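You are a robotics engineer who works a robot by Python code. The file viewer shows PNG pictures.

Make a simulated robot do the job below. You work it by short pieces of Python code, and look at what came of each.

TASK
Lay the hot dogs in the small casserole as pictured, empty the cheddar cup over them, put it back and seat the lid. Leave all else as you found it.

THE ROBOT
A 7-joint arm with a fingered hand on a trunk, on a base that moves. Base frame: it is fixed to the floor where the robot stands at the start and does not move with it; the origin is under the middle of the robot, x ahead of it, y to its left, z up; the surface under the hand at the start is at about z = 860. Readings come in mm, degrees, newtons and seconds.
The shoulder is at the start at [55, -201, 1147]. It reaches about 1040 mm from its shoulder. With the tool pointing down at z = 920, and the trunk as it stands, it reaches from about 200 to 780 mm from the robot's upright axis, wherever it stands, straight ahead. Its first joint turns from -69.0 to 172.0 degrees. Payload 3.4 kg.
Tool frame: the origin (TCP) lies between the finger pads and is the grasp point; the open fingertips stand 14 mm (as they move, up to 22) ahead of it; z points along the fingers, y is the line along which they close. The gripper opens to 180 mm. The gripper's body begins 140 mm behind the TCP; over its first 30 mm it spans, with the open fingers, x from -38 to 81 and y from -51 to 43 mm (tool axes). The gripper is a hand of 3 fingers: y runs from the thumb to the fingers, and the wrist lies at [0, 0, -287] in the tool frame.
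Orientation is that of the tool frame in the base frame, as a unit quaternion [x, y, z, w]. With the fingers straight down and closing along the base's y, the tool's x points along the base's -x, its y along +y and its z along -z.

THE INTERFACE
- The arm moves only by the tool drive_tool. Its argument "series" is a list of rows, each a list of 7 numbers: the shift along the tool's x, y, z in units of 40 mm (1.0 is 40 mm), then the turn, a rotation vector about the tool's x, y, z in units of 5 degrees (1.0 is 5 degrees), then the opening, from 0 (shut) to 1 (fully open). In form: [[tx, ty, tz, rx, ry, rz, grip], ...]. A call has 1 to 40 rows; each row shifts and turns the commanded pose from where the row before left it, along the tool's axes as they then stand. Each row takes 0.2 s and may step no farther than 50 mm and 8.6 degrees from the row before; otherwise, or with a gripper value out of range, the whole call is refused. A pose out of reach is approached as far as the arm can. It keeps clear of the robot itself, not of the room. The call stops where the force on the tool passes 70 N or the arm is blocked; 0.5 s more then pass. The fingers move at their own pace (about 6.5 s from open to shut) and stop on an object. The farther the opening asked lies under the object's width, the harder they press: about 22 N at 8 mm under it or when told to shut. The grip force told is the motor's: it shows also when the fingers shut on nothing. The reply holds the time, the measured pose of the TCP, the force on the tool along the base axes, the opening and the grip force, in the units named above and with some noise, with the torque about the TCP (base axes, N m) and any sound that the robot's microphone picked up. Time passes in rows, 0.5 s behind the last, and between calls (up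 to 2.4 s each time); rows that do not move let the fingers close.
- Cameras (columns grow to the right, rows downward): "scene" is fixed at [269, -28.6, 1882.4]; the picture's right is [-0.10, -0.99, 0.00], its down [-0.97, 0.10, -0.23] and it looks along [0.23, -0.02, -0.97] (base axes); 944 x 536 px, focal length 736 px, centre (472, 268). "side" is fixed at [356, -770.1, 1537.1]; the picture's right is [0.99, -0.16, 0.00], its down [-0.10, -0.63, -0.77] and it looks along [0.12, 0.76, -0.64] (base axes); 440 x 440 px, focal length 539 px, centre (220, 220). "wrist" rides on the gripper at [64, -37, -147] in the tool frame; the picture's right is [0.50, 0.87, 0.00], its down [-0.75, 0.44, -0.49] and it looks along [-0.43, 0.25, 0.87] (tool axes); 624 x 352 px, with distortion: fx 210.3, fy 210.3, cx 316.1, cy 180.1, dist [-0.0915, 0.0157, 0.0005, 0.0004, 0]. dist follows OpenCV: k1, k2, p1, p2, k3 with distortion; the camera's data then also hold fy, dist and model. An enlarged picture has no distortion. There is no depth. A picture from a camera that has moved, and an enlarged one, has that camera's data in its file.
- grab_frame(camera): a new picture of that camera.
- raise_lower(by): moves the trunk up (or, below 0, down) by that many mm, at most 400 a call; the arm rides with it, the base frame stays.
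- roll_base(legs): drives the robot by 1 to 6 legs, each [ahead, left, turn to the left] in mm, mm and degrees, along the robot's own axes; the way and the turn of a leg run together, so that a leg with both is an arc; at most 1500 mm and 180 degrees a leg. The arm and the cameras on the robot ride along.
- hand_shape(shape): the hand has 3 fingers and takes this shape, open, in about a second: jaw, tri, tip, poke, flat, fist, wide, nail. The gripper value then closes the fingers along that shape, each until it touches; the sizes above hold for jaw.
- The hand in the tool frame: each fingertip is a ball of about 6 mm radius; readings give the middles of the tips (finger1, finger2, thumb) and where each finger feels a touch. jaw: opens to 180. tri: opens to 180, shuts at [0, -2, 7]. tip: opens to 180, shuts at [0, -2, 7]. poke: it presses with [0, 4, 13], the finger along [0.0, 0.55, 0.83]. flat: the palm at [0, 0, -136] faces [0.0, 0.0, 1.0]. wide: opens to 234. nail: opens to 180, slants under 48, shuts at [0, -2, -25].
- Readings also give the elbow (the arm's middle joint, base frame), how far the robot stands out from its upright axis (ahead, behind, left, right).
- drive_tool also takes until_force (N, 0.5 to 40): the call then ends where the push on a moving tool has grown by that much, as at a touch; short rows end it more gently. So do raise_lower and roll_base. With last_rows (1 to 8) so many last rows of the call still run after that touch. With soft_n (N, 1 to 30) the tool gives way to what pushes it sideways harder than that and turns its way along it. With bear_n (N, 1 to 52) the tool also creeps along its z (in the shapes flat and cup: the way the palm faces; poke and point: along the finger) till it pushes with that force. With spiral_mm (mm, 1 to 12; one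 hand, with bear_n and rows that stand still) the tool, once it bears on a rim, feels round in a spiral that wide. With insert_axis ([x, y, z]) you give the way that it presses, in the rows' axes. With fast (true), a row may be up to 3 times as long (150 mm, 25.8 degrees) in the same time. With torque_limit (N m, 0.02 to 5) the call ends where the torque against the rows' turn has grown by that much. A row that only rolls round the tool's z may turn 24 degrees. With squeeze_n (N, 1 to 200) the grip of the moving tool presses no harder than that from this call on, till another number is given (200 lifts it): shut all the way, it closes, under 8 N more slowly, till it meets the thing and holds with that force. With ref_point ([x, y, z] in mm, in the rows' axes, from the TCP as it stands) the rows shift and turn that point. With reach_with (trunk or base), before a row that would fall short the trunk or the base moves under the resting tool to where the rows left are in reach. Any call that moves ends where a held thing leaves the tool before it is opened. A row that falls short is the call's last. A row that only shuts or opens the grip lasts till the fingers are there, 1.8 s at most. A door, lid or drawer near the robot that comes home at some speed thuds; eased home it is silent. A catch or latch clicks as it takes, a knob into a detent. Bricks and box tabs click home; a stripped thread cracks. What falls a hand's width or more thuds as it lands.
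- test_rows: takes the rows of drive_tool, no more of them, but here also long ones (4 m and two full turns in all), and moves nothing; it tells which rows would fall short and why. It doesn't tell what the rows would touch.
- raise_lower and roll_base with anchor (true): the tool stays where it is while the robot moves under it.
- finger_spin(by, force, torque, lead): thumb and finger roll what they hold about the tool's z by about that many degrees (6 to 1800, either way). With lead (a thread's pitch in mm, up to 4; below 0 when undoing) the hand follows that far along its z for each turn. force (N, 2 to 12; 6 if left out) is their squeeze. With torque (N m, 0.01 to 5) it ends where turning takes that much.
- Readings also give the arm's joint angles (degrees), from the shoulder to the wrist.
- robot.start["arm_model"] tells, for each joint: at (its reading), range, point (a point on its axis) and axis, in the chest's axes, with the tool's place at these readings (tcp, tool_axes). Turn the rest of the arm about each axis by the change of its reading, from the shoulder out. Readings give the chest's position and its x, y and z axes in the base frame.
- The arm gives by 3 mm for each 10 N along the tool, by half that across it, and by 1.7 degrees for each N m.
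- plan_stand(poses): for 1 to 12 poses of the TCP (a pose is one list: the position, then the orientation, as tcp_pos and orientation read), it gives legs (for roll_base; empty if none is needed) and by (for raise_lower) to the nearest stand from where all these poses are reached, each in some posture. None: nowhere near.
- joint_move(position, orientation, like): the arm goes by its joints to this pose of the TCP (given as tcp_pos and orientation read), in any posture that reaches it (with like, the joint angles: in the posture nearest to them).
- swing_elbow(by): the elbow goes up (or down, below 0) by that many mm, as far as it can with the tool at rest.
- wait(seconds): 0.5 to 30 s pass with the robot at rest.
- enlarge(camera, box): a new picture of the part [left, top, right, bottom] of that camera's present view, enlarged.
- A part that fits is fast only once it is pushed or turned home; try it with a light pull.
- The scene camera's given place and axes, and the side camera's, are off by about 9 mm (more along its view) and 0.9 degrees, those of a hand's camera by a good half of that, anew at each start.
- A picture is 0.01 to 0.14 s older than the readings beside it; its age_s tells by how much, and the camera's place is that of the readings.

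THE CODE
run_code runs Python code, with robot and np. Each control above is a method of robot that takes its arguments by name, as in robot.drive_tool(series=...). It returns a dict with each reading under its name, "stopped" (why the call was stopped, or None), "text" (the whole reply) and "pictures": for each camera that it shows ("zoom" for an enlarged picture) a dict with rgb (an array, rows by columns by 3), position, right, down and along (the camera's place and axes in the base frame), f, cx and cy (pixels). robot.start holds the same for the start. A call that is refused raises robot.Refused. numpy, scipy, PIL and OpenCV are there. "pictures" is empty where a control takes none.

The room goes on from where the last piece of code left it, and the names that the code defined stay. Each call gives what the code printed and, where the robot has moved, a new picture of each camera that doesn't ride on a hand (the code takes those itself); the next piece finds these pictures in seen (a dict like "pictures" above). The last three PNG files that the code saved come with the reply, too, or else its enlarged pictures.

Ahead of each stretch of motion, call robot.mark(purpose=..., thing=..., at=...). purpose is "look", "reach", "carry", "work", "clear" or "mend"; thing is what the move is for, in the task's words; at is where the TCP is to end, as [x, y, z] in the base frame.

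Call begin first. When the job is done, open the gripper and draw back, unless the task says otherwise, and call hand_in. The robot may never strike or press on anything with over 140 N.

Request:
begin()

```text
The code runs in /workdir/runs/start0.
clock: 0.0
tcp_pos: [386.8, -354.1, 1031.1]
orientation: [0.002, 1.0, 0.0, -0.001]
contact_force: [0.7, -0.7, -0.8]
wrist_torque: [0.0, -0.03, 0.0]
width: 180.1
gripper_force: 0.1
shape: jaw
fingertips: [[83.5, 48.5, 7.6], [-84.2, 47.8, 7.4], [0.0, -95.9, 6.8]]
joint angles: [6.0, 115.1, 11.9, 115.5, -63.0, 88.6, 118.0]
elbow: [87.5, -545.2, 1319.5]
trunk travel left (down, up): [-255.0, 287.0]
robot x, y, heading: [4.1, -0.9, -0.0]
stands out: [480.0, 256.0, 239.0, 638.0]
chest position: [37.5, -7.1, 1148.0]
chest axes: [[0.9928, 0.0007, -0.1194], [0.0, 1.0, 0.0055], [0.1194, -0.0055, 0.9928]]
at 0 s; pictures: scene, side
```

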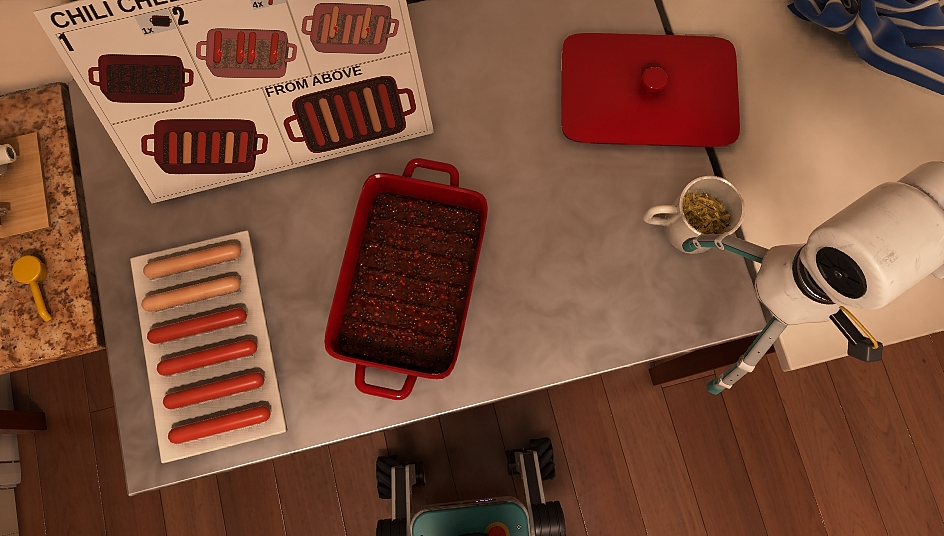

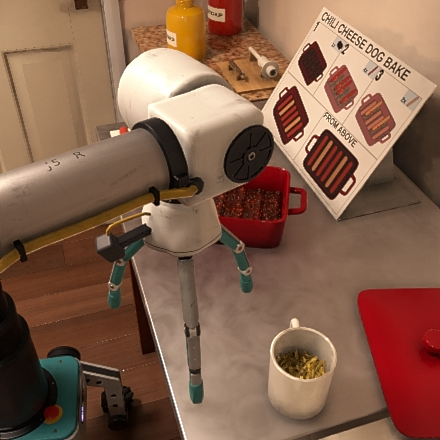

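```python
from PIL import Image
import cv2, json
print(robot.start.keys())
print({k:v for k,v in robot.start.items() if k not in('pictures','text')})
for c,p in robot.start['pictures'].items():
    print(c,{k:v for k,v in p.items() if k!='rgb'})
def zoom(cam,box,name):
    r=robot.enlarge(camera=cam,box=box)
    p=r['pictures']['zoom']
    Image.fromarray(p['rgb']).save(name)
    print(name,p['rgb'].shape,{k:v for k,v in p.items() if k!='rgb'})
    return p
z1=zoom('scene',[40,0,440,210],'z1.png')
z2=zoom('side',[260,0,440,225],'z2.png')
z3=zoom('scene',[270,60,430,170],'z3.png')
```

```text
dict_keys(['stopped', 'text', 'clock', 'tcp_pos', 'orientation', 'contact_force', 'wrist_torque', 'width', 'gripper_force', 'shape', 'fingertips', 'joint angles', 'elbow', 'trunk travel left (down, up)', 'robot x, y, heading', 'stands out', 'chest position', 'chest axes', 'pictures', 'arm_model'])
{'stopped': None, 'clock': 0.0, 'tcp_pos': [386.8, -354.1, 1031.1], 'orientation': [0.002, 1.0, 0.0, -0.001], 'contact_force': [0.7, -0.7, -0.8], 'wrist_torque': [0.0, -0.03, 0.0], 'width': 180.1, 'gripper_force': 0.1, 'shape': 'jaw', 'fingertips': [[83.5, 48.5, 7.6], [-84.2, 47.8, 7.4], [0.0, -95.9, 6.8]], 'joint angles': [6.0, 115.1, 11.9, 115.5, -63.0, 88.6, 118.0], 'elbow': [87.5, -545.2, 1319.5], 'trunk travel left (down, up)': [-255.0, 287.0], 'robot x, y, heading': [4.1, -0.9, -0.0], 'stands out': [480.0, 256.0, 239.0, 638.0], 'chest position': [37.5, -7.1, 1148.0], 'chest axes': [[0.9928, 0.0007, -0.1194], [0.0, 1.0, 0.0055], [0.1194, -0.0055, 0.9928]], 'arm_model': {'at': [5.98, 115.14, 11.92, 115.45, -62.97, 88.63, 118.0], 'range': [[-66.0, 170.0], [-23.0, 147.0], [-147.0, 147.0], [2.0, 144.0], [-164.0, 164.0], [-115.0, 115.0], [-172.0, 172.0]], 'point': [[17.3, -119.7, 1.0], [17.2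, -194.6, 1.4], [11.9, -298.8, 50.8], [30.2, -539.2, 175.2], [142.1, -510.9, 200.4], [323.9, -339.2, 214.9], [330.5, -339.8, 160.3]], 'axis': [[-0.0007, -1.0, 0.0055], [-0.9943, 0.0001, -0.1065], [-0.0458, -0.9029, 0.4273], [-0.2995, 0.4205, 0.8564], [0.8802, 0.4682, 0.0779], [-0.4641, 0.8834, -0.0654], [0.1204, -0.0103, -0.9927]], 'slides': [False, False, False, False, False, False, False], 'tcp': [358.5, -342.2, -70.2], 'tool_axes': [[-0.9927, 0.001, -0.1204], [0.0022, 0.9999, -0.0101], [0.1204, -0.0103, -0.9927]]}}
scene {'position': array([ 269. ,  -28.6, 1882.4]), 'right': array([-0.1031, -0.9947,  0.    ]), 'down': array([-0.9685,  0.1004, -0.2277]), 'along': array([ 0.2264, -0.0235, -0.9737]), 'f': 736.3, 'cx': 472.0, 'cy': 268.0, 'age_s': 0.029}
wrist {'position': array([ 324. , -390.9, 1177.8]), 'right': array([-4.982e-01,  8.670e-01,  8.000e-04]), 'down': array([0.7549, 0.4333, 0.4924]), 'along': array([ 0.4267,  0.2459, -0.8704]), 'f': 210.3, 'cx': 316.1, 'cy': 180.1, 'fy': 210.3, 'dist': array([-0.0915,  0.0157,  0.0005,  0.0004,  0.    ]), 'model': 'radial', 'age_s': 0.048}
side {'position': array([ 356. , -770.1, 1537.1]), 'right': array([ 0.9871, -0.16  ,  0.    ]), 'down': array([-0.1025, -0.6324, -0.7679]), 'along': array([ 0.1229,  0.758 , -0.6406]), 'f': 538.8, 'cx': 220.0, 'cy': 220.0, 'age_s': 0.036}
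z1.png (536, 944, 3) {'position': array([ 269. ,  -28.6, 1882.4]), 'right': array([-0.1031, -0.9947,  0.    ]), 'down': array([-0.9685,  0.1004, -0.2277]), 'along': array([ 0.2264, -0.0235, -0.9737]), 'f': 1737.7, 'cx': 1019.5, 'cy': 632.5, 'age_s': 0.029}
z2.png (440, 440, 3) {'position': array([ 356. , -770.1, 1537.1]), 'right': array([ 0.9871, -0.16  ,  0.    ]), 'down': array([-0.1025, -0.6324, -0.7679]), 'along': array([ 0.1229,  0.758 , -0.6406]), 'f': 1053.7, 'cx': 9.8, 'cy': 430.2, 'age_s': 0.036}
z3.png (536, 944, 3) {'position': array([ 269. ,  -28.6, 1882.4]), 'right': array([-0.1031, -0.9947,  0.    ]), 'down': array([-0.9685,  0.1004, -0.2277]), 'along': array([ 0.2264, -0.0235, -0.9737]), 'f': 3587.9, 'cx': 1066.5, 'cy': 1013.5, 'age_s': 0.029}
at 0 s; pictures: z1.png, z2.png, z3.png
```

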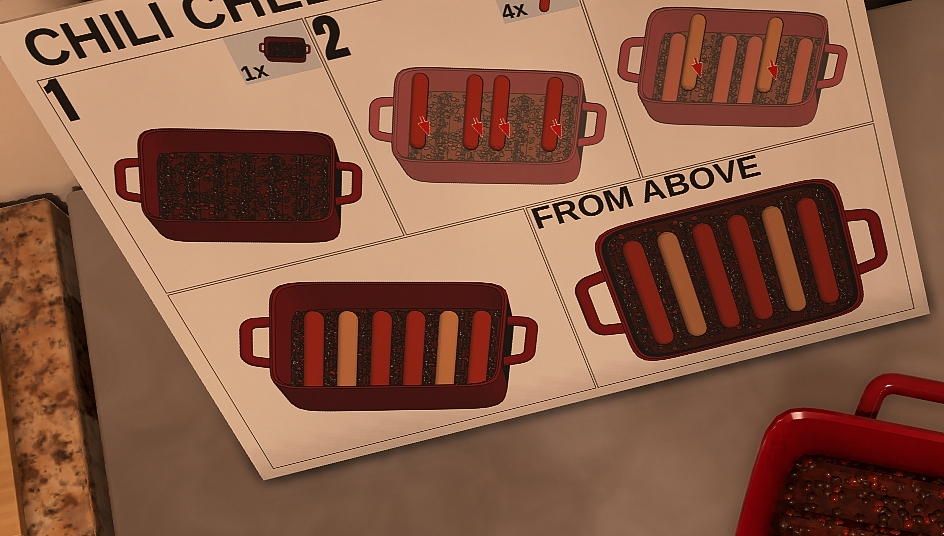

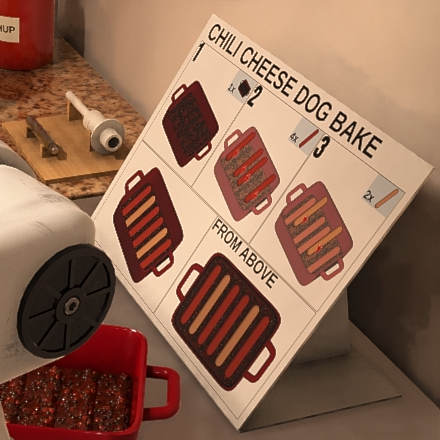

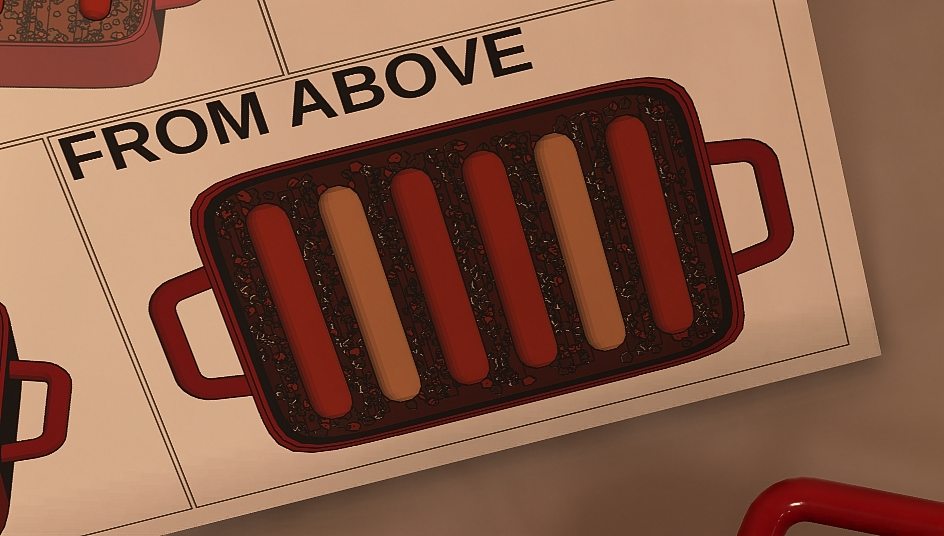

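```python
zc=zoom('scene',[190,145,630,410],'z1.png')
zh=zoom('scene',[20,220,420,470],'z2.png')
zl=zoom('scene',[500,10,944,280],'z3.png')
```

```text
z1.png (536, 944, 3) {'position': array([ 269. ,  -28.6, 1882.4]), 'right': array([-0.1031, -0.9947,  0.    ]), 'down': array([-0.9685,  0.1004, -0.2277]), 'along': array([ 0.2264, -0.0235, -0.9737]), 'f': 1489.3, 'cx': 597.4, 'cy': 248.8, 'age_s': 0.029}
z2.png (536, 944, 3) {'position': array([ 269. ,  -28.6, 1882.4]), 'right': array([-0.1031, -0.9947,  0.    ]), 'down': array([-0.9685,  0.1004, -0.2277]), 'along': array([ 0.2264, -0.0235, -0.9737]), 'f': 1578.7, 'cx': 1012.0, 'cy': 102.9, 'age_s': 0.029}
z3.png (536, 944, 3) {'position': array([ 269. ,  -28.6, 1882.4]), 'right': array([-0.1031, -0.9947,  0.    ]), 'down': array([-0.9685,  0.1004, -0.2277]), 'along': array([ 0.2264, -0.0235, -0.9737]), 'f': 1461.7, 'cx': 7.0, 'cy': 512.2, 'age_s': 0.029}
at 0 s; pictures: z1.png, z2.png, z3.png
```

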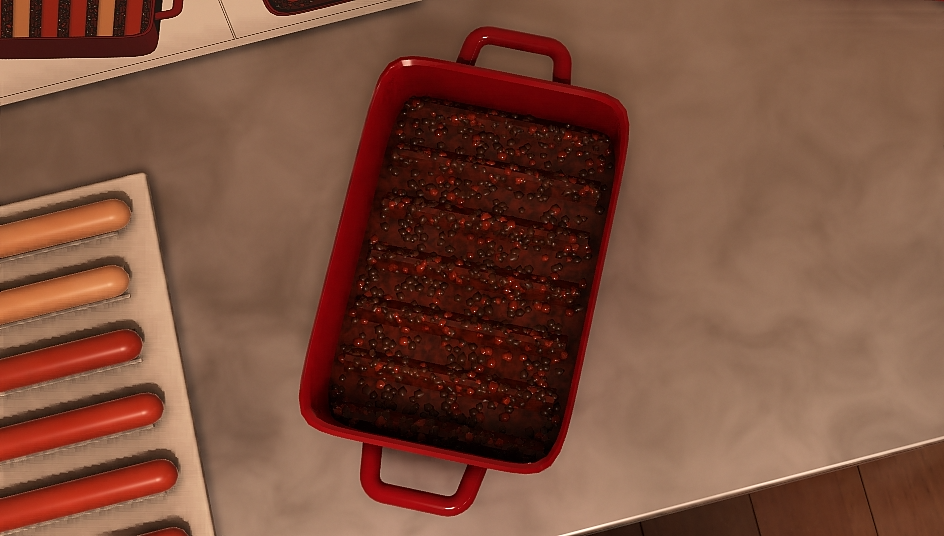

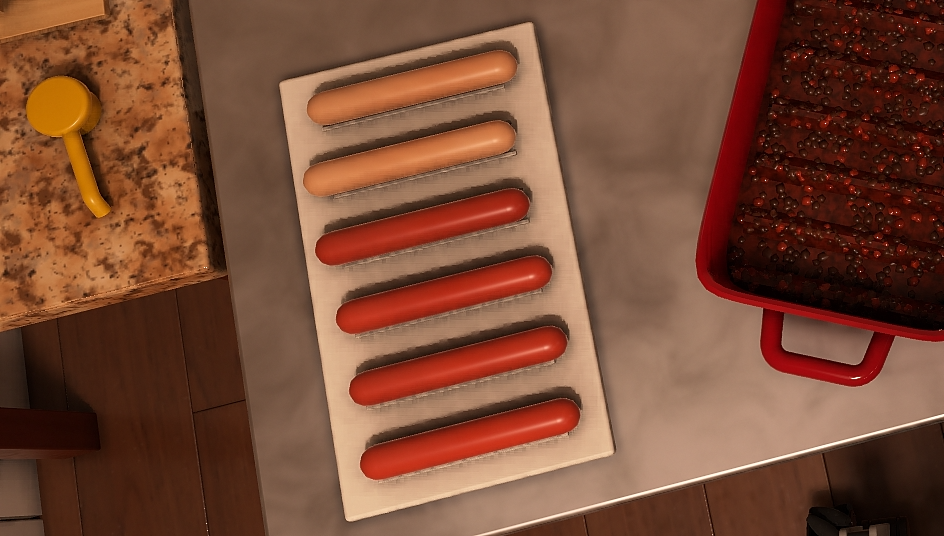

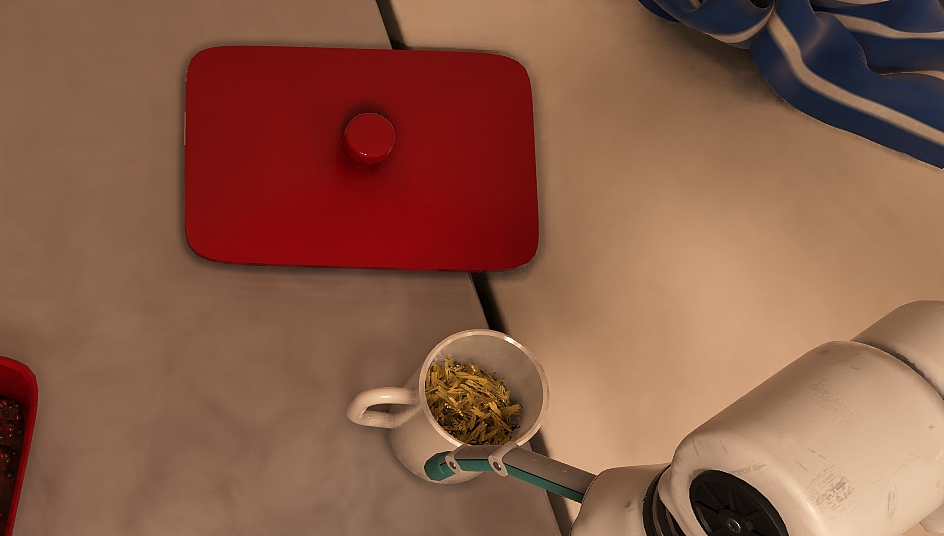

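```python
zs1=zoom('side',[240,270,440,440],'z1.png')
zs2=zoom('side',[200,150,320,270],'z2.png')
w=robot.grab_frame(camera='wrist')['pictures']['wrist']
Image.fromarray(w['rgb']).resize((1248,704),Image.LANCZOS).save('z3.png')
```

```text
z1.png (440, 440, 3) {'position': array([ 356. , -770.1, 1537.1]), 'right': array([ 0.9871, -0.16  ,  0.    ]), 'down': array([-0.1025, -0.6324, -0.7679]), 'along': array([ 0.1229,  0.758 , -0.6406]), 'f': 1185.4, 'cx': -44.0, 'cy': -44.0, 'age_s': 0.036}
z2.png (440, 440, 3) {'position': array([ 356. , -770.1, 1537.1]), 'right': array([ 0.9871, -0.16  ,  0.    ]), 'down': array([-0.1025, -0.6324, -0.7679]), 'along': array([ 0.1229,  0.758 , -0.6406]), 'f': 1975.7, 'cx': 73.3, 'cy': 256.7, 'age_s': 0.036}
at 0 s; pictures: z1.png, z2.png, z3.png
```

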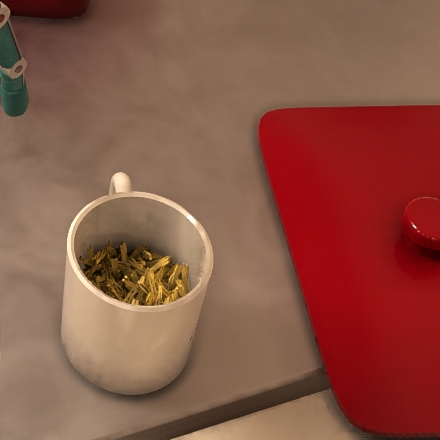

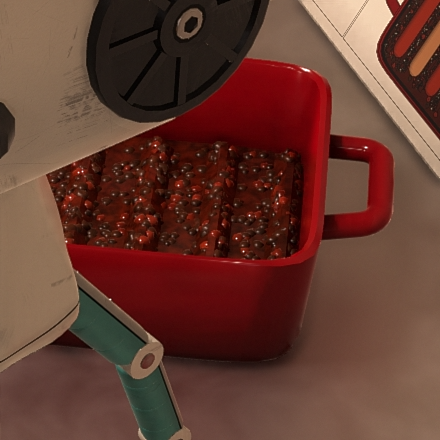

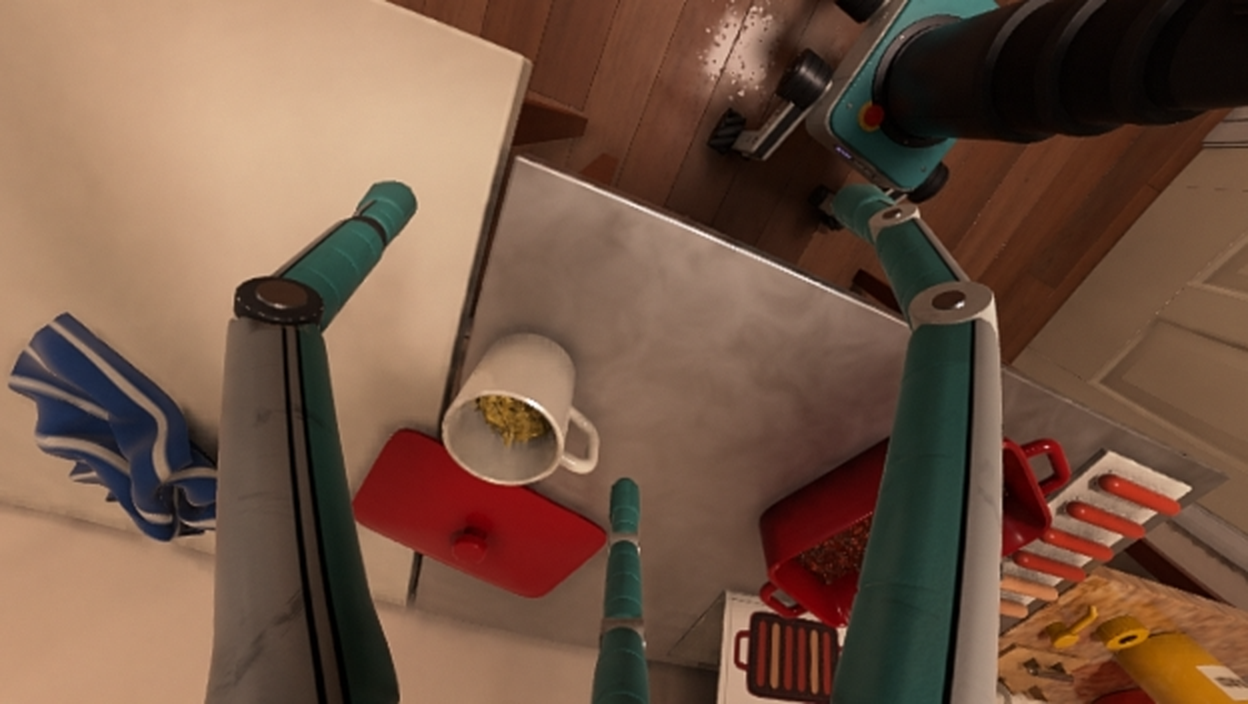

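```python
from scipy.spatial.transform import Rotation as Rot
from scipy.optimize import least_squares
def ray(p,u,v):
    if 'dist' in p and p.get('dist') is not None:
        K=np.array([[p['f'],0,p['cx']],[0,p.get('fy',p['f']),p['cy']],[0,0,1]])
        x,y=cv2.undistortPointsIter(np.array([[[u,v]]],float),K,np.array(p['dist']),None,None,(3,100,1e-9))[0,0]
    else:
        x=(u-p['cx'])/p['f'];y=(v-p['cy'])/p['f']
    d=np.array(p['along'])+x*np.array(p['right'])+y*np.array(p['down'])
    return np.array(p['position'],float),d/np.linalg.norm(d)
def onz(p,u,v,z):
    o,d=ray(p,u,v); return o+d*(z-o[2])/d[2]
def proj(p,X):
    X=np.asarray(X,float)-p['position']
    z=X@p['along'];x=X@p['right']/z;y=X@p['down']/z
    if 'dist' in p and p.get('dist') is not None:
        k1,k2,p1,p2,k3=p['dist'];r2=x*x+y*y;s=1+k1*r2+k2*r2*r2+k3*r2**3
        x,y=x*s+2*p1*x*y+p2*(r2+2*x*x),y*s+p1*(r2+2*y*y)+2*p2*x*y
    return np.stack([p['cx']+p['f']*x,p['cy']+p['f']*y],-1)
def tri(*obs):
    A=np.zeros((3,3));b=np.zeros(3);R=[]
    for p,u,v in obs:
        o,d=ray(p,u,v);M=np.eye(3)-np.outer(d,d);A+=M;b+=M@o;R.append((M,o))
    X=np.linalg.solve(A,b)
    return X.round(1),[round(float(np.linalg.norm(M@(X-o))),1) for M,o in R]
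np.set_printoptions(suppress=True,precision=3)
S0=robot.start['pictures']['scene'];D0=robot.start['pictures']['side'];W0=w
print('cup rim centre',tri((zl,484,392),(zs1,140,252),(W0,502/2,436/2)))
print('knob top',tri((zl,370,135),(zs1,429,217),(W0,469/2,548/2)))
print('handle corner', tri((zc,563,47),(zs2,382,221)),tri((zc,478,37),(zs2,381,152)))
print('finger2 tip',tri((zl,436,467),(zs1,15,104)), 'expect',[386.8+84.2,-354.1+47.8,1031.1-7.4])
print('table corner',tri((S0,768,334),(W0,517/2,156/2)))
print('table2 corner',tri((S0,783,371),(W0,531/2,61/2)))
print('table corner L',tri((S0,129,495),(W0,1228/2,477/2)))
zw1=zoom('wrist',[160,150,330,310],'z1.png')
zw2=zoom('wrist',[370,190,624,340],'z2.png')
zs3=zoom('side',[340,270,440,440],'z3.png')
```

```text
cup rim centre (array([ 530.1, -373.4,  958.5]), [2.4, 2.6, 3.7])
knob top (array([ 743.1, -343.9,  906.5]), [6.0, 6.1, 6.9])
handle corner (array([631.3, -42.8, 925.7]), [2.8, 2.8]) (array([646.3,  14.2, 923.9]), [1.8, 1.8])
finger2 tip (array([ 466.7, -309. , 1031.3]), [1.3, 1.3]) expect [471.0, -306.3, 1023.6999999999999]
table corner (array([ 370.9, -446.8,  882.2]), [3.4, 3.4])
table2 corner (array([ 319.1, -472.2,  843.1]), [1.3, 1.3])
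table corner L (array([251.1, 438.2, 848.7]), [6.0, 6.0])
z1.png (350, 624, 3) {'position': array([ 324. , -390.9, 1177.8]), 'right': array([-0.498,  0.867,  0.001]), 'down': array([0.755, 0.433, 0.492]), 'along': array([ 0.427,  0.246, -0.87 ]), 'f': 425.3, 'cx': 469.3, 'cy': 64.3, 'age_s': 0.048}
z2.png (350, 624, 3) {'position': array([ 324. , -390.9, 1177.8]), 'right': array([-0.498,  0.867,  0.001]), 'down': array([0.755, 0.433, 0.492]), 'along': array([ 0.427,  0.246, -0.87 ]), 'f': 427.4, 'cx': -103.2, 'cy': -20.2, 'age_s': 0.048}
z3.png (440, 440, 3) {'position': array([ 356. , -770.1, 1537.1]), 'right': array([ 0.987, -0.16 ,  0.   ]), 'down': array([-0.102, -0.632, -0.768]), 'along': array([ 0.123,  0.758, -0.641]), 'f': 1394.6, 'cx': -129.4, 'cy': -129.4, 'age_s': 0.036}
at 0 s; pictures: z1.png, z2.png, z3.png
```

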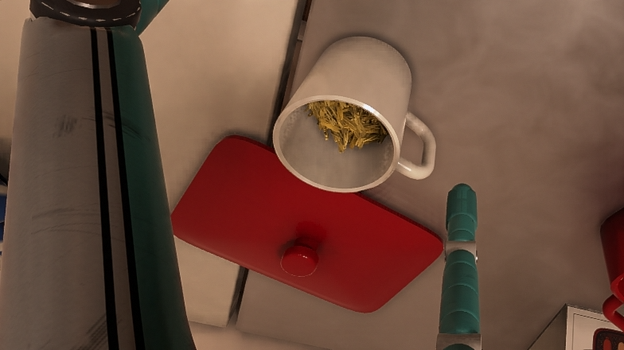

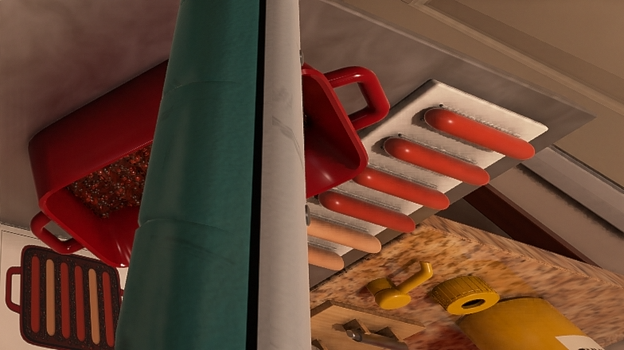

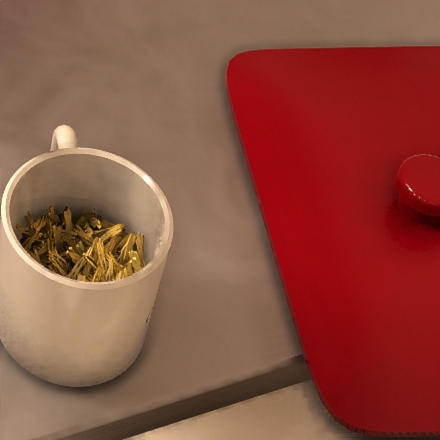

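```python
from PIL import ImageDraw
def pose(r): return np.array(r['tcp_pos'],float),Rot.from_quat(r['orientation'])
def tips(r):
    p,R=pose(r); return p+R.apply(np.array(r['fingertips']))
last=robot.start
def ez(cam,box): return robot.enlarge(camera=cam,box=[float(b) for b in box])['pictures']['zoom']
def patch(cam,full,X,half=45,size=300):
    """6x zoom about X; returns picture dict cropped to size x size"""
    u,v=proj(full,X);H,Wd=full['rgb'].shape[:2]
    hw=half*Wd/H
    u=np.clip(u,hw,Wd-hw);v=np.clip(v,half,H-half)
    z=ez(cam,[round(u-hw),round(v-half),round(u+hw),round(v+half)])
    uu,vv=proj(z,X);h,w_=z['rgb'].shape[:2]
    x0=int(np.clip(uu-size/2,0,w_-size));y0=int(np.clip(vv-size/2,0,h-size))
    q=dict(z);q['rgb']=z['rgb'][y0:y0+size,x0:x0+size];q['cx']=z['cx']-x0;q['cy']=z['cy']-y0
    return q
def sheet(ps,name,cols=3,marks=None,gamma=0.75):
    s=ps[0]['rgb'].shape[0];rows=-(-len(ps)//cols)
    im=Image.new('RGB',(cols*s,rows*s))
    for i,q in enumerate(ps):
        t=Image.fromarray((255*(q['rgb']/255.)**gamma).astype('uint8'))
        if marks:
            d=ImageDraw.Draw(t)
            for (u,v,r) in marks[i]: d.ellipse([u-r,v-r,u+r,v+r],outline=(255,255,0))
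        im.paste(t,((i%cols)*s,(i//cols)*s))
    im.save(name)
T=tips(last);P0=[];M=[]
for cam,full,h in(('scene',S0,45),('side',D0,37),('wrist',W0,50)):
    for X in T:
        q=patch(cam,full,X,h);P0.append(q);u,v=proj(q,X);rr=6*q['f']/((X-q['position'])@q['along']);M.append([(u,v,rr)]);print(cam,round(u,1),round(v,1),round(rr,1))
sheet(P0,'z1.png',3,M)
```

```text
scene 150.1 150.0 30.9
scene 150.4 150.0 29.6
scene 150.3 150.5 30.1
side 150.2 150.3 28.5
side 150.1 150.5 27.7
side 150.7 150.5 33.4
wrist 150.1 150.6 26.2
wrist 150.0 150.7 19.2
wrist 150.4 150.5 26.3
at 0 s; pictures: z1.png
```

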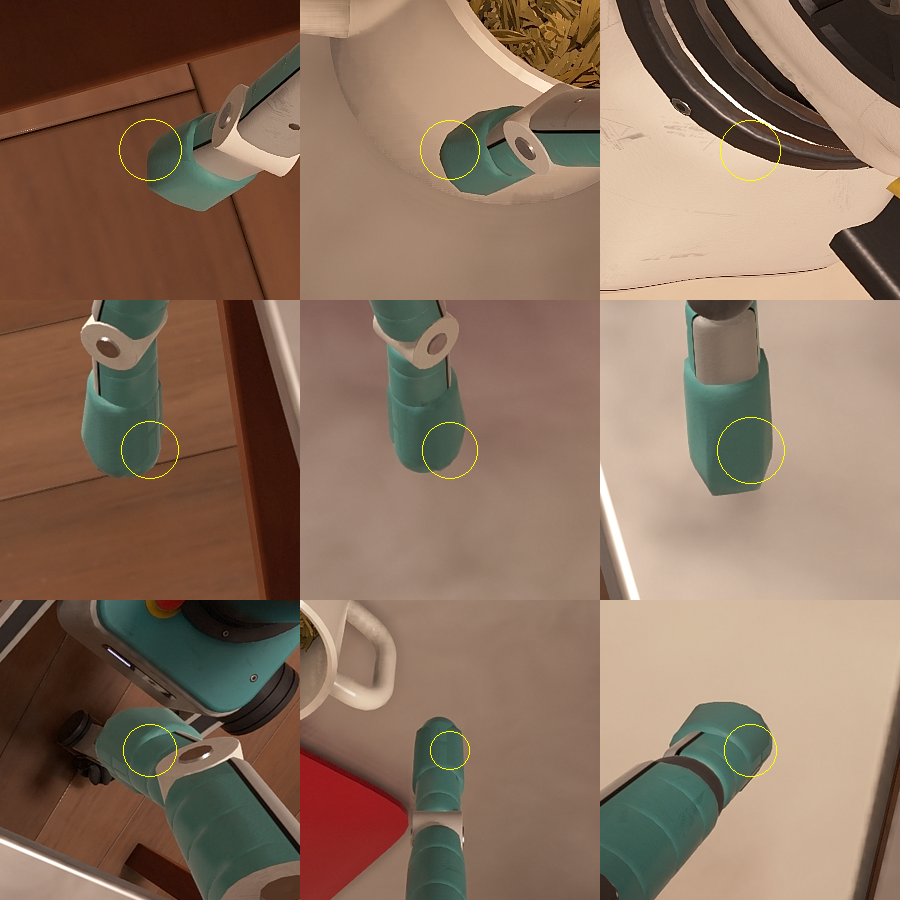

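```python
import time
def mosaic(cam,k=3):
    full=robot.grab_frame(camera=cam)['pictures'][cam]
    H,Wd=full['rgb'].shape[:2]
    f=full['f']*k; pad=int(70*k) if cam=='wrist' else 0; pady=int(35*k) if cam=='wrist' else 0
    out=np.zeros((H*k+2*pady,Wd*k+2*pad,3),'uint8');cx=full['cx']*k+pad;cy=full['cy']*k+pady
    for i in range(k):
        for j in range(k):
            z=ez(cam,[j*Wd/k,i*H/k,(j+1)*Wd/k,(i+1)*H/k]);s=f/z['f']
            A=np.array([[s,0,cx-s*z['cx']+0.5*s-0.5],[0,s,cy-s*z['cy']+0.5*s-0.5]])
            t=cv2.warpAffine(z['rgb'],A,out.shape[1::-1],flags=cv2.INTER_CUBIC,borderMode=cv2.BORDER_REPLICATE)
            m=cv2.warpAffine(np.ones(z['rgb'].shape[:2],'uint8'),A,out.shape[1::-1],flags=cv2.INTER_NEAREST)
            m=cv2.dilate(m,np.ones((3,3)))>0
            out[m]=t[m]
    return dict(rgb=out,f=f,cx=cx,cy=cy,cam=cam,**{a:z[a] for a in('position','right','down','along')})
t=time.time()
MS0=mosaic('scene',4);MD0=mosaic('side',4);MW0=mosaic('wrist',4)
print(time.time()-t)
def crop(p,u,v,w_,h=None,s=1):
    h=h or w_
    x0=int(u-w_/2);y0=int(v-h/2)
    im=Image.fromarray(p['rgb']).crop((x0,y0,x0+w_,y0+h))
    if s!=1: im=im.resize((int(w_*s),int(h*s)),Image.BICUBIC)
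    q=dict(p);q['rgb']=np.array(im);q['f']=p['f']*s;q['cx']=(p['cx']-x0)*s;q['cy']=(p['cy']-y0)*s
    return q
def save(q,name,gamma=0.75): Image.fromarray((255*(q['rgb']/255.)**gamma).astype('uint8')).save(name)
ends=[((307,112),(517,63)),((304,183),(515,134)),((316,252),(529,201)),((336,320),(552,269)),((349,392),(567,339)),((361,466),(580,412))]
for a,b in ends:
    A=onz(zh,*a,877);B=onz(zh,*b,877);print((A+B)/2,np.linalg.norm(A-B),np.degrees(np.arctan2(*(B-A)[1::-1])))
cdish=crop(MS0,406*4,278*4,800,1000);save(cdish,'z1.png',0.55)
ctray=crop(MS0,210*4,345*4,800,1000);save(ctray,'z2.png')
```

```text
49.17623329162598
[553.67  337.061 877.   ] 138.80564443522405 -82.1376460135143
[506.259 339.486 877.   ] 137.92468448056263 -82.34129824382337
[460.753 331.914 877.   ] 138.01804578563608 -82.06942615109833
[415.578 319.123 877.   ] 138.56838431033347 -82.39953064284691
[369.897 311.313 877.   ] 138.5978794450301 -82.1505538649389
[323.697 304.636 877.   ] 137.8667976090315 -82.10653199487066
at 0 s; pictures: z1.png, z2.png
```

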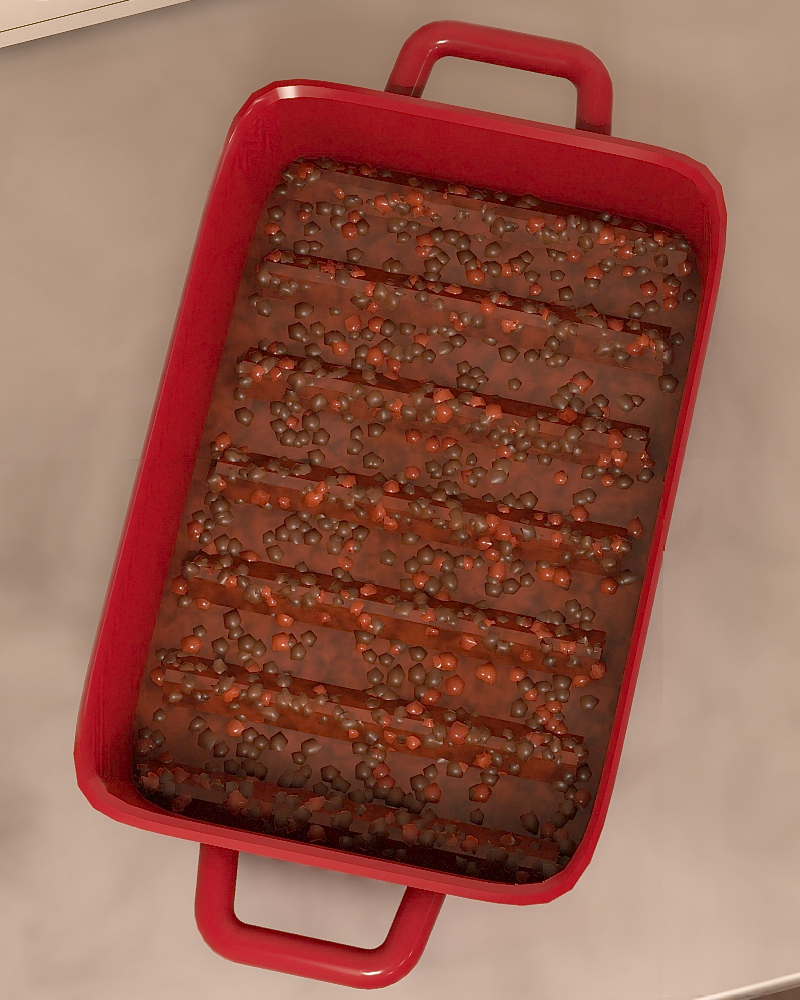

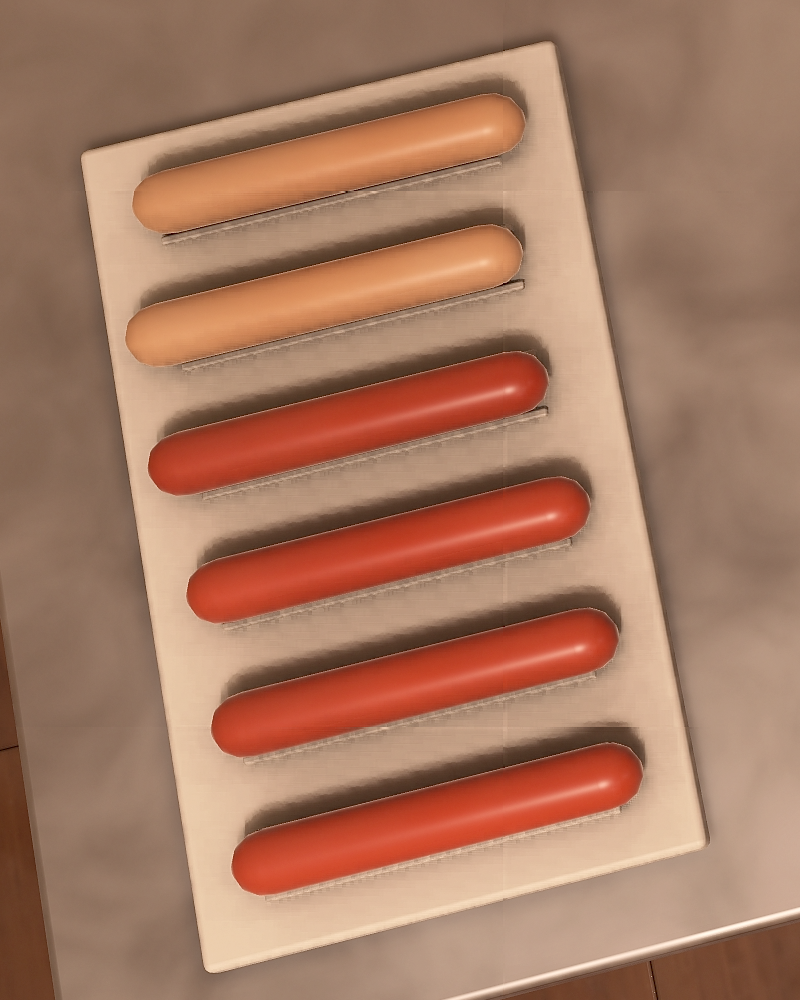

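```python
def rrect_sd(P,c,ang,a,b,r):
    ca,sa=np.cos(ang),np.sin(ang);d=P[:,:2]-c
    q=np.abs(np.stack([d[:,0]*ca+d[:,1]*sa,-d[:,0]*sa+d[:,1]*ca],1))-[a-r,b-r]
    return np.linalg.norm(np.maximum(q,0),axis=1)+np.minimum(q.max(1),0)-r
rimpts=[(305,79),(385,91),(500,115),(670,147),(706,165),(722,186),(728,218),(696,390),(665,550),(634,710),(604,858),(574,888),(520,906),(400,885),(250,853),(122,823),(92,805),(77,784),(74,756),(113,590),(150,440),(190,280),(232,121),(253,94),(277,81)]
for z in(925,935,945):
    P=np.array([onz(cdish,u,v,z) for u,v in rimpts])
    s=least_squares(lambda x:rrect_sd(P,x[:2],x[2],x[3],x[4],x[5]),[490,35,-0.3,125,85,20])
    print(z,s.x,np.degrees(s.x[2]),np.abs(s.fun).max())
rid=[((310,168),(682,240)),((262,262),(668,340)),((240,360),(648,440)),((215,466),(628,542)),((188,570),(603,648)),((163,680),(582,753)),((140,780),(560,850))]
for a,b in rid:
    A=onz(cdish,*a,888);B=onz(cdish,*b,888);print((A+B)/2,np.linalg.norm(A-B),np.degrees(np.arctan2(*(B-A)[1::-1])))

from scipy.interpolate import PchipInterpolator,CubicSpline
from scipy.spatial.transform import Slerp,RotationSpline
def Rdown(yaw_y,tilt=0):
    """tool z down, tool y heading yaw_y (deg); then tilt about tool x (deg)"""
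    a=np.radians(yaw_y);y=np.array([np.cos(a),np.sin(a),0]);z=np.array([0,0,-1.]);x=np.cross(y,z)
    return Rot.from_matrix(np.stack([x,y,z],1))*Rot.from_euler('x',tilt,degrees=True)
def torows(p,R,poses):
    rows=[]
    for (q,Q,g) in poses:
        rows.append([*(R.inv().apply(q-p)/40),*((R.inv()*Q).as_rotvec(degrees=True)/5),float(g)]);p,R=q,Q
    return [[float(x) for x in r] for r in rows]
def path(p,R,wps,g,v=35,w=6.5,blend=0.35,ease=True,nmin=2):
    """flowing path through waypoints [(pos,Rot)], corners rounded; v mm/row, w deg/row at most"""
    Ps=[np.array(p,float)]+[np.array(a[0],float) for a in wps];Rs=[R]+[a[1] for a in wps]
    vs=[a[2] if len(a)>2 else v for a in wps]
    L=[max(np.linalg.norm(Ps[i+1]-Ps[i])/vs[i],np.degrees((Rs[i].inv()*Rs[i+1]).magnitude())/w,1e-3) for i in range(len(wps))]
    S=np.r_[0,np.cumsum(L)];Ps=np.array(Ps);sl=Slerp(S,Rot.concatenate(Rs))
    def lin(s): return np.array([np.interp(s,S,Ps[:,k]) for k in range(3)]),sl(np.clip(s,0,S[-1]))
    def mix(A,B,t): return A[0]*(1-t)+B[0]*t,A[1]*Rot.from_rotvec(t*(A[1].inv()*B[1]).as_rotvec())
    def at(s):
        for i in range(1,len(S)-1):
            b=blend*min(L[i-1],L[i])
            if abs(s-S[i])<b:
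                t=(s-S[i]+b)/(2*b);A,B,C=lin(S[i]-b),lin(S[i]),lin(S[i]+b)
                return mix(mix(A,B,t),mix(B,C,t),t)
        return lin(s)
    n=nmin
    while True:
        i=np.arange(n);sp=np.minimum(1,np.minimum(i+1,n-i)/3.) if ease else np.ones(n)
        if sp.sum()>=S[-1]: break
        n+=1
    ss=np.cumsum(sp)/sp.sum()*S[-1]
    return [(*at(s),g(s/S[-1]) if callable(g) else g) for s in ss]
def brief(r):
    print({k:r[k] for k in r if k not in('text','pictures','arm_model','chest axes','stands out','trunk travel left (down, up)')})
def run(poses,hold=0,**kw):
    global last
    p,R=pose(last);poses=list(poses)+[poses[-1]]*hold;rows=torows(p,R,poses)
    for i in range(0,len(rows),40):
        last=robot.drive_tool(series=rows[i:i+40],**kw)
        if last['stopped']: break
    brief(last);return last
def go(wps,g,hold=0,v=35,w=6.5,blend=0.35,ease=True,**kw):
    return run(path(*pose(last),wps,g,v,w,blend,ease),hold,**kw)
def test(wps,g=0.3):
    r=robot.test_rows(series=torows(*pose(last),[(np.array(a[0],float),a[1],g) for a in wps]));print(r['text'])
test([([420,0,1030],Rdown(140)),([324,300,950],Rdown(187.8)),([324,300,880],Rdown(187.8)),([400,100,1000],Rdown(170)),([490,30,900],Rdown(163)),([580,5,900],Rdown(163,20)),([554,337,880],Rdown(187.8))])
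```

```text
925 [493.877  33.347  -0.3   131.399  88.098  26.229] -17.1686131298683 1.1334417062921283
935 [491.528  32.7    -0.3   130.026  87.178  25.955] -17.16861315106669 1.1216031256723298
945 [489.179  32.053  -0.3   128.654  86.258  25.681] -17.168613143664146 1.1097642743079064
[598.956  -2.859 888.   ] 134.69562419611435 -107.35655413586164
[564.522  11.222 888.   ] 145.83523448125263 -107.1831162146378
[529.538  21.653 888.   ] 145.51738518264332 -107.3167803253999
[493.385  32.571 888.   ] 145.71911134973755 -106.54537252234148
[457.606  44.548 888.   ] 145.34269314442494 -106.67535701824478
[421.446  55.365 888.   ] 145.12117619091458 -105.82424319133354
[388.892  65.601 888.   ] 144.16231181567383 -105.33080403206313
would fall short: row 1, 2, 3, 4, 5, 6, 7 (row 1: joint 2 at its end (1 is at the shoulder); short by 35.0 mm and 5.0 degrees; no clear posture reaches the last pose from here; it does with the base 100.0 mm ahead and 0.0 to the left; it does with the tool turned by [2.0, -15.0, 0.0] degrees about the base axes; with reach_with the robot looks for a place from which the rows are in reach)
fingertips at the last pose, as now bent (base frame): [[516.0, 250.0, 875.0], [493.0, 415.0, 875.0], [647.0, 352.0, 875.0]]
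at 0 s; pictures: scene, side
```

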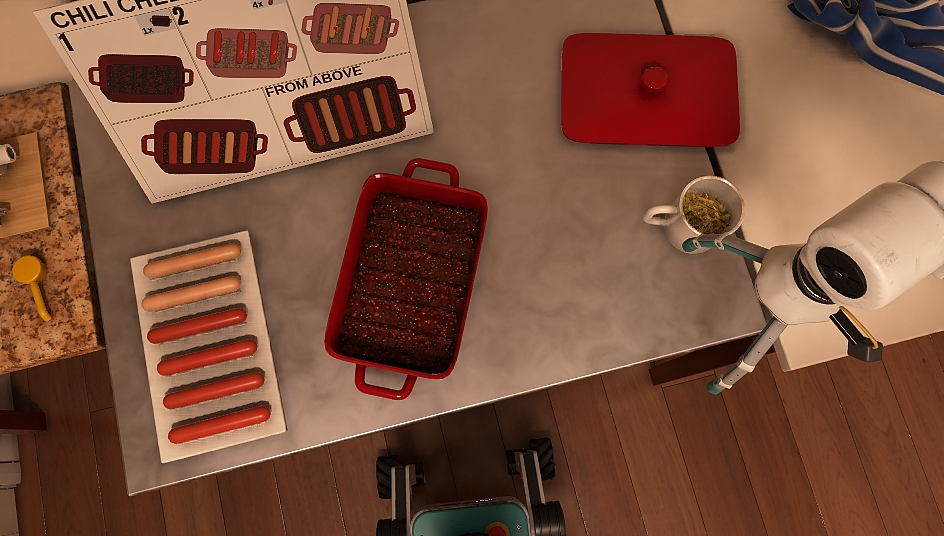

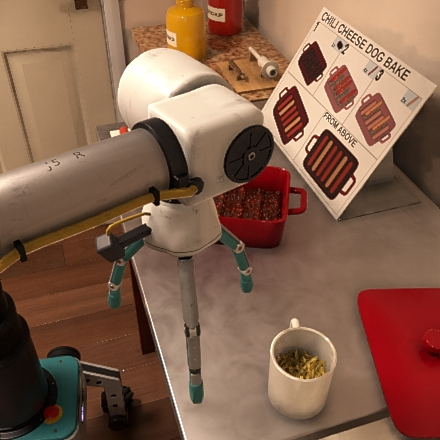

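```python
AM=robot.start['arm_model']
q0=np.array(AM['at']);RG=np.array(AM['range']);JP=np.array(AM['point']);JA=np.array(AM['axis']);JA/=np.linalg.norm(JA,axis=1)[:,None]
def rotm(a,t):
    K=np.array([[0,-a[2],a[1]],[a[2],0,-a[0]],[-a[1],a[0],0]]);return np.eye(3)+np.sin(t)*K+(1-np.cos(t))*K@K
def chest(r): return np.array(r['chest position']),np.array(r['chest axes']).T
def fk(q,ch):
    t,R=ch[0].copy(),ch[1].copy();pts=[];axs=[]
    for i in range(7):
        pts.append(R@JP[i]+t);axs.append(R@JA[i])
        Q=rotm(JA[i],np.radians(q[i]-q0[i]));t=t+R@(JP[i]-Q@JP[i]);R=R@Q
    return R@np.array(AM['tcp'])+t,R@np.array(AM['tool_axes']).T,np.array(pts),np.array(axs)
a=fk(q0,chest(last));print(a[0],a[1],a[2],sep='\n')
def pl(p,R): return [float(x) for x in (*p,*R.as_quat())]
hd=[pl([324,300,880],Rdown(187.8)),pl([554,337,880],Rdown(187.8)),pl([324,300,980],Rdown(187.8)),pl([554,337,980],Rdown(187.8)),pl([400,60,900],Rdown(163)),pl([580,5,900],Rdown(163)),pl([400,60,980],Rdown(163)),pl([580,5,980],Rdown(163))]
r=robot.plan_stand(poses=hd);print(r['text'])
lid=[pl([745,-340,890],Rdown(90)),pl([490,33,1000],Rdown(163))]
r=robot.plan_stand(poses=lid);print(r['text'])
r=robot.plan_stand(poses=hd+lid);print(r['text'])
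print('table edge',onz(S0,129,495,860),onz(S0,768,334,860))
print('wheels',onz(S0,385,457,100),onz(S0,545,440,100))
print('leg',onz(S0,655,385,0),onz(S0,45,425,0),'left counter',onz(S0,105,348,860),onz(S0,0,373,860),'white',onz(S0,20,535,0),onz(S0,12,380,0))
print('card bottom',onz(S0,152,203,860),onz(S0,434,133,860))
print('card top', tri((z2,434,167),(MW0,*proj(MW0,[850,10,1050]))))
print('card num1', tri((z1,38,80),(z2,197,37)))
```

```text
[ 385.037 -348.663 1033.618]
[[-1.     0.001  0.001]
 [ 0.001  1.    -0.005]
 [-0.001 -0.005 -1.   ]]
[[  54.795 -126.793 1146.269]
 [  54.743 -201.696 1146.266]
 [  55.38  -306.171 1195.37 ]
 [  88.401 -547.242 1315.367]
 [ 202.505 -519.003 1327.18 ]
 [ 384.727 -347.255 1320.813]
 [ 384.76  -347.55  1265.815]]
legs: [[150.0, 75.0, 0.0]]
by: 0.0
legs: [[75.0, 0.0, 0.0]]
by: -100.0
legs: [[150.0, 75.0, 0.0]]
by: 0.0
table edge [245.339 432.53  860.   ] [ 369.932 -454.772  860.   ]
wheels [251.695 178.287 100.   ] [ 251.532 -199.856  100.   ]
leg [ 356.38  -503.484    0.   ] [ 415.723 1029.779   -0.   ] left counter [445.701 466.201 860.   ] [425.869 610.    860.   ] white [ 159.381 1082.613   -0.   ] [ 536.874 1116.157    0.   ]
card bottom [651.442 400.194 860.   ] [718.018 -18.257 860.   ]
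card top (array([ 924. ,   88.3, 1053.1]), [29.1, 29.1])
card num1 (array([ 770.8,  405.1, 1108.8]), [5.8, 5.8])
at 0 s; pictures: scene, side
```

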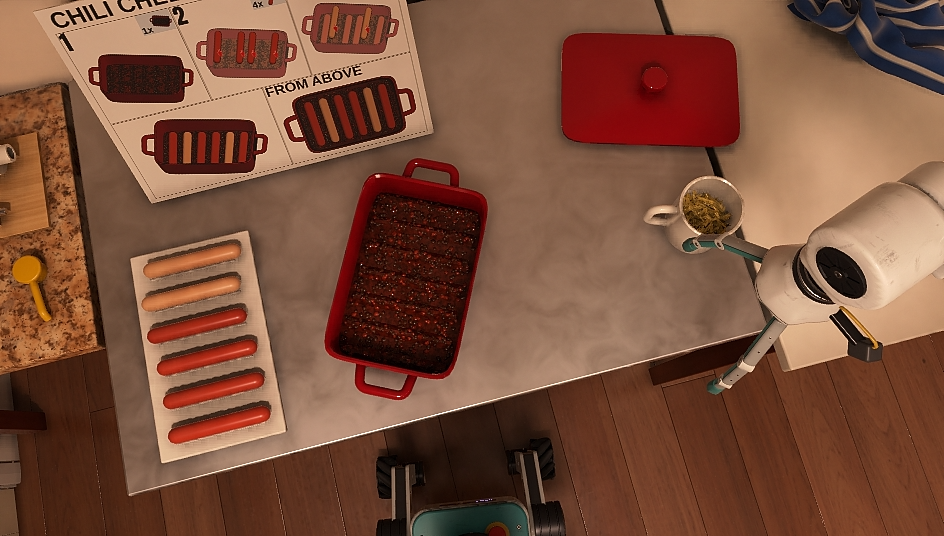

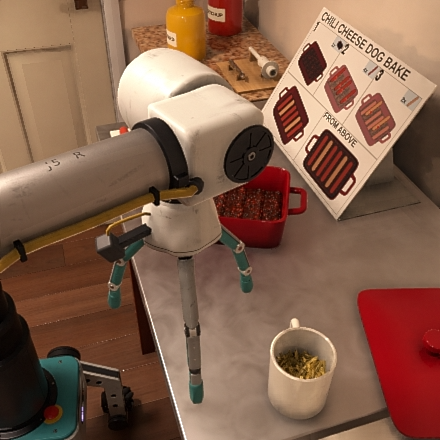

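```python
CH0=chest(robot.start)
def chest_at(x,y,h,dz=0):
    Rz=Rot.from_euler('z',h,degrees=True).as_matrix()
    return Rz@CH0[0]+[x,y,dz],Rz@CH0[1]
def ik(p,R,ch,q,it=150,null=0.0):
    q=np.array(q,float);Rm=R.as_matrix();mid=RG.mean(1);hw=(RG[:,1]-RG[:,0])/2
    for k in range(it):
        t,Q,pts,axs=fk(q,ch);E=Rm@Q.T
        e=np.r_[(p-t)/300,Rot.from_matrix(E).as_rotvec()]
        if np.linalg.norm(e)<1e-3 and (null==0 or k>it//2): break
        J=np.r_[np.cross(axs,t-pts).T/300,axs.T]
        Ji=J.T@np.linalg.inv(J@J.T+1e-4*np.eye(6));dq=Ji@e
        if null and k<it//2: dq+=(np.eye(7)-Ji@J)@(-null*((q-mid)/hw)**5)
        dq*=min(1,0.3/np.abs(dq).max());q=np.clip(q+np.degrees(dq),RG[:,0],RG[:,1])
    return q,np.linalg.norm(e)<3e-3,pts[3]
rng=np.random.default_rng(0)
def sols(p,R,ch,n=14):
    out={}
    for i in range(n):
        q,ok,el=ik(np.array(p,float),R,ch,rng.uniform(RG[:,0]*.8+RG[:,1]*.2,RG[:,0]*.2+RG[:,1]*.8),80,0.3)
        if ok:
            m=np.minimum(q-RG[:,0],RG[:,1]-q).min();key=(bool(q[1]>90),bool(q[5]>0))
            if key not in out or m>out[key][0]: out[key]=(round(m),q.round(),el.round())
    return out
for st in[(100,75,0),(100,30,15),(150,75,0)]:
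    ch=chest_at(*st);print('stand',st)
    for nm,p,R in[('near dog',[324,300,880],Rdown(187.8)),('far dog',[554,337,880],Rdown(187.8)),('slot near',[400,60,900],Rdown(163)),('slot far',[580,5,900],Rdown(163)),('lid',[745,-340,890],Rdown(90))]:
        print(' ',nm)
        for k,v in sols(p,R,ch).items(): print('    ',k,v)
print(MW0['rgb'].shape)
cw=crop(MW0,1750,520,1400,900);save(cw,'z1.png',0.55)
```

```text
stand (100, 75, 0)
  near dog
     (False, True) (8, array([115., -15., -98., 103., -75.,  74., 107.]), array([ 501.,    3., 1258.]))
     (False, False) (10, array([111., -13., -92., 125.,  99., -79., -51.]), array([ 512.,  -10., 1233.]))
  far dog
     (False, False) (13, array([105., -10., -94.,  92.,  98., -85., -87.]), array([ 525.,  -29., 1196.]))
     (False, True) (11, array([105., -12., -98.,  69., -78.,  84.,  71.]), array([ 521.,  -17., 1198.]))
  slot near
  slot far
     (False, True) (31, array([ 110.,   37., -101.,  106.,  -80.,   84.,   84.]), array([ 473., -334., 1216.]))
     (True, False) (0, array([-51., 147.,  61., 127., 107., -67., -79.]), array([ 447., -314., 1316.]))
     (False, False) (16, array([110.,  39., -97., 128.,  99., -85., -76.]), array([ 466., -344., 1216.]))
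  lid
     (False, True) (25, array([105.,  55., -99.,  64., -85.,  90.,  98.]), array([ 398., -425., 1175.]))
     (True, True) (11, array([-49., 136.,  26.,  66., -50.,  69.,  90.]), array([ 406., -384., 1286.]))
     (True, False) (15, array([-49., 132.,  42.,  86., 115., -71., -65.]), array([ 396., -397., 1279.]))
     (False, False) (23, array([102.,  57., -93.,  88.,  93., -92., -60.]), array([ 389., -433., 1165.]))
stand (100, 30, 15)
  near dog
     (False, False) (17, array([111.,  -6., -94., 124.,  99., -78., -45.]), array([ 543.,   12., 1237.]))
     (False, True) (16, array([112.,  -7., -98., 102., -77.,  77., 114.]), array([ 537.,   23., 1239.]))
  far dog
     (False, False) (24, array([105.,   1., -95.,  95.,  98., -85., -80.]), array([ 569.,  -30., 1197.]))
     (False, True) (23, array([105.,  -0., -99.,  72., -79.,  84.,  78.]), array([ 564.,  -18., 1199.]))
  slot near
     (False, True) (10, array([112.,  34., -98., 134., -80.,  82., 130.]), array([ 568., -252., 1232.]))
  slot far
     (True, False) (10, array([-42., 137.,  52., 134., 107., -65., -70.]), array([ 498., -326., 1327.]))
     (True, True) (8, array([-42., 139.,  44., 114., -67.,  65.,  87.]), array([ 504., -314., 1328.]))
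     (False, False) (9, array([107.,  52., -94., 135.,  98., -89., -66.]), array([ 527., -360., 1190.]))
     (False, True) (28, array([109.,  50., -99., 113., -83.,  87.,  94.]), array([ 532., -349., 1199.]))
  lid
     (False, True) (21, array([101.,  77., -91.,  78., -90.,  94., 107.]), array([ 415., -475., 1155.]))
     (True, False) (35, array([-29., 112.,  26., 101., 105., -76., -55.]), array([ 406., -461., 1256.]))
     (False, False) (21, array([100.,  79., -89., 102.,  91., -94., -52.]), array([ 405., -481., 1153.]))
     (True, True) (23, array([-25., 124.,   1.,  81., -52.,  64.,  97.]), array([ 424., -421., 1314.]))
stand (150, 75, 0)
  near dog
     (False, False) (6, array([ 99., -17., -87., 128.,  93., -91., -42.]), array([ 562.,   19., 1161.]))
     (False, True) (4, array([120., -19., -98., 107., -72.,  70., 114.]), array([ 530.,   32., 1282.]))
  far dog
     (False, True) (11, array([107., -12., -98.,  77., -78.,  83.,  79.]), array([ 570.,  -18., 1205.]))
  slot near
     (False, True) (7, array([114.,  24., -97., 137., -79.,  79., 127.]), array([ 553., -256., 1251.]))
  slot far
     (False, True) (30, array([ 110.,   39., -100.,  114.,  -81.,   85.,   91.]), array([ 516., -345., 1216.]))
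     (True, True) (0, array([-49., 147.,  54., 115., -69.,  66.,  85.]), array([ 493., -314., 1322.]))
     (True, False) (2, array([-48., 145.,  61., 136., 106., -66., -73.]), array([ 485., -323., 1326.]))
     (False, False) (8, array([107.,  41., -93., 136.,  98., -87., -68.]), array([ 510., -357., 1199.]))
  lid
     (False, True) (23, array([103.,  63., -94.,  76., -88.,  92., 103.]), array([ 407., -455., 1165.]))
     (False, False) (21, array([ 98.,  65., -87.,  99.,  91., -94., -55.]), array([ 398., -461., 1152.]))
     (True, False) (20, array([-42., 127.,  36.,  99., 112., -70., -60.]), array([ 405., -425., 1289.]))
     (True, True) (15, array([-40., 132.,  19.,  79., -52.,  65.,  94.]), array([ 418., -405., 1308.]))
(1688, 3056, 3)
at 0 s; pictures: z1.png
```

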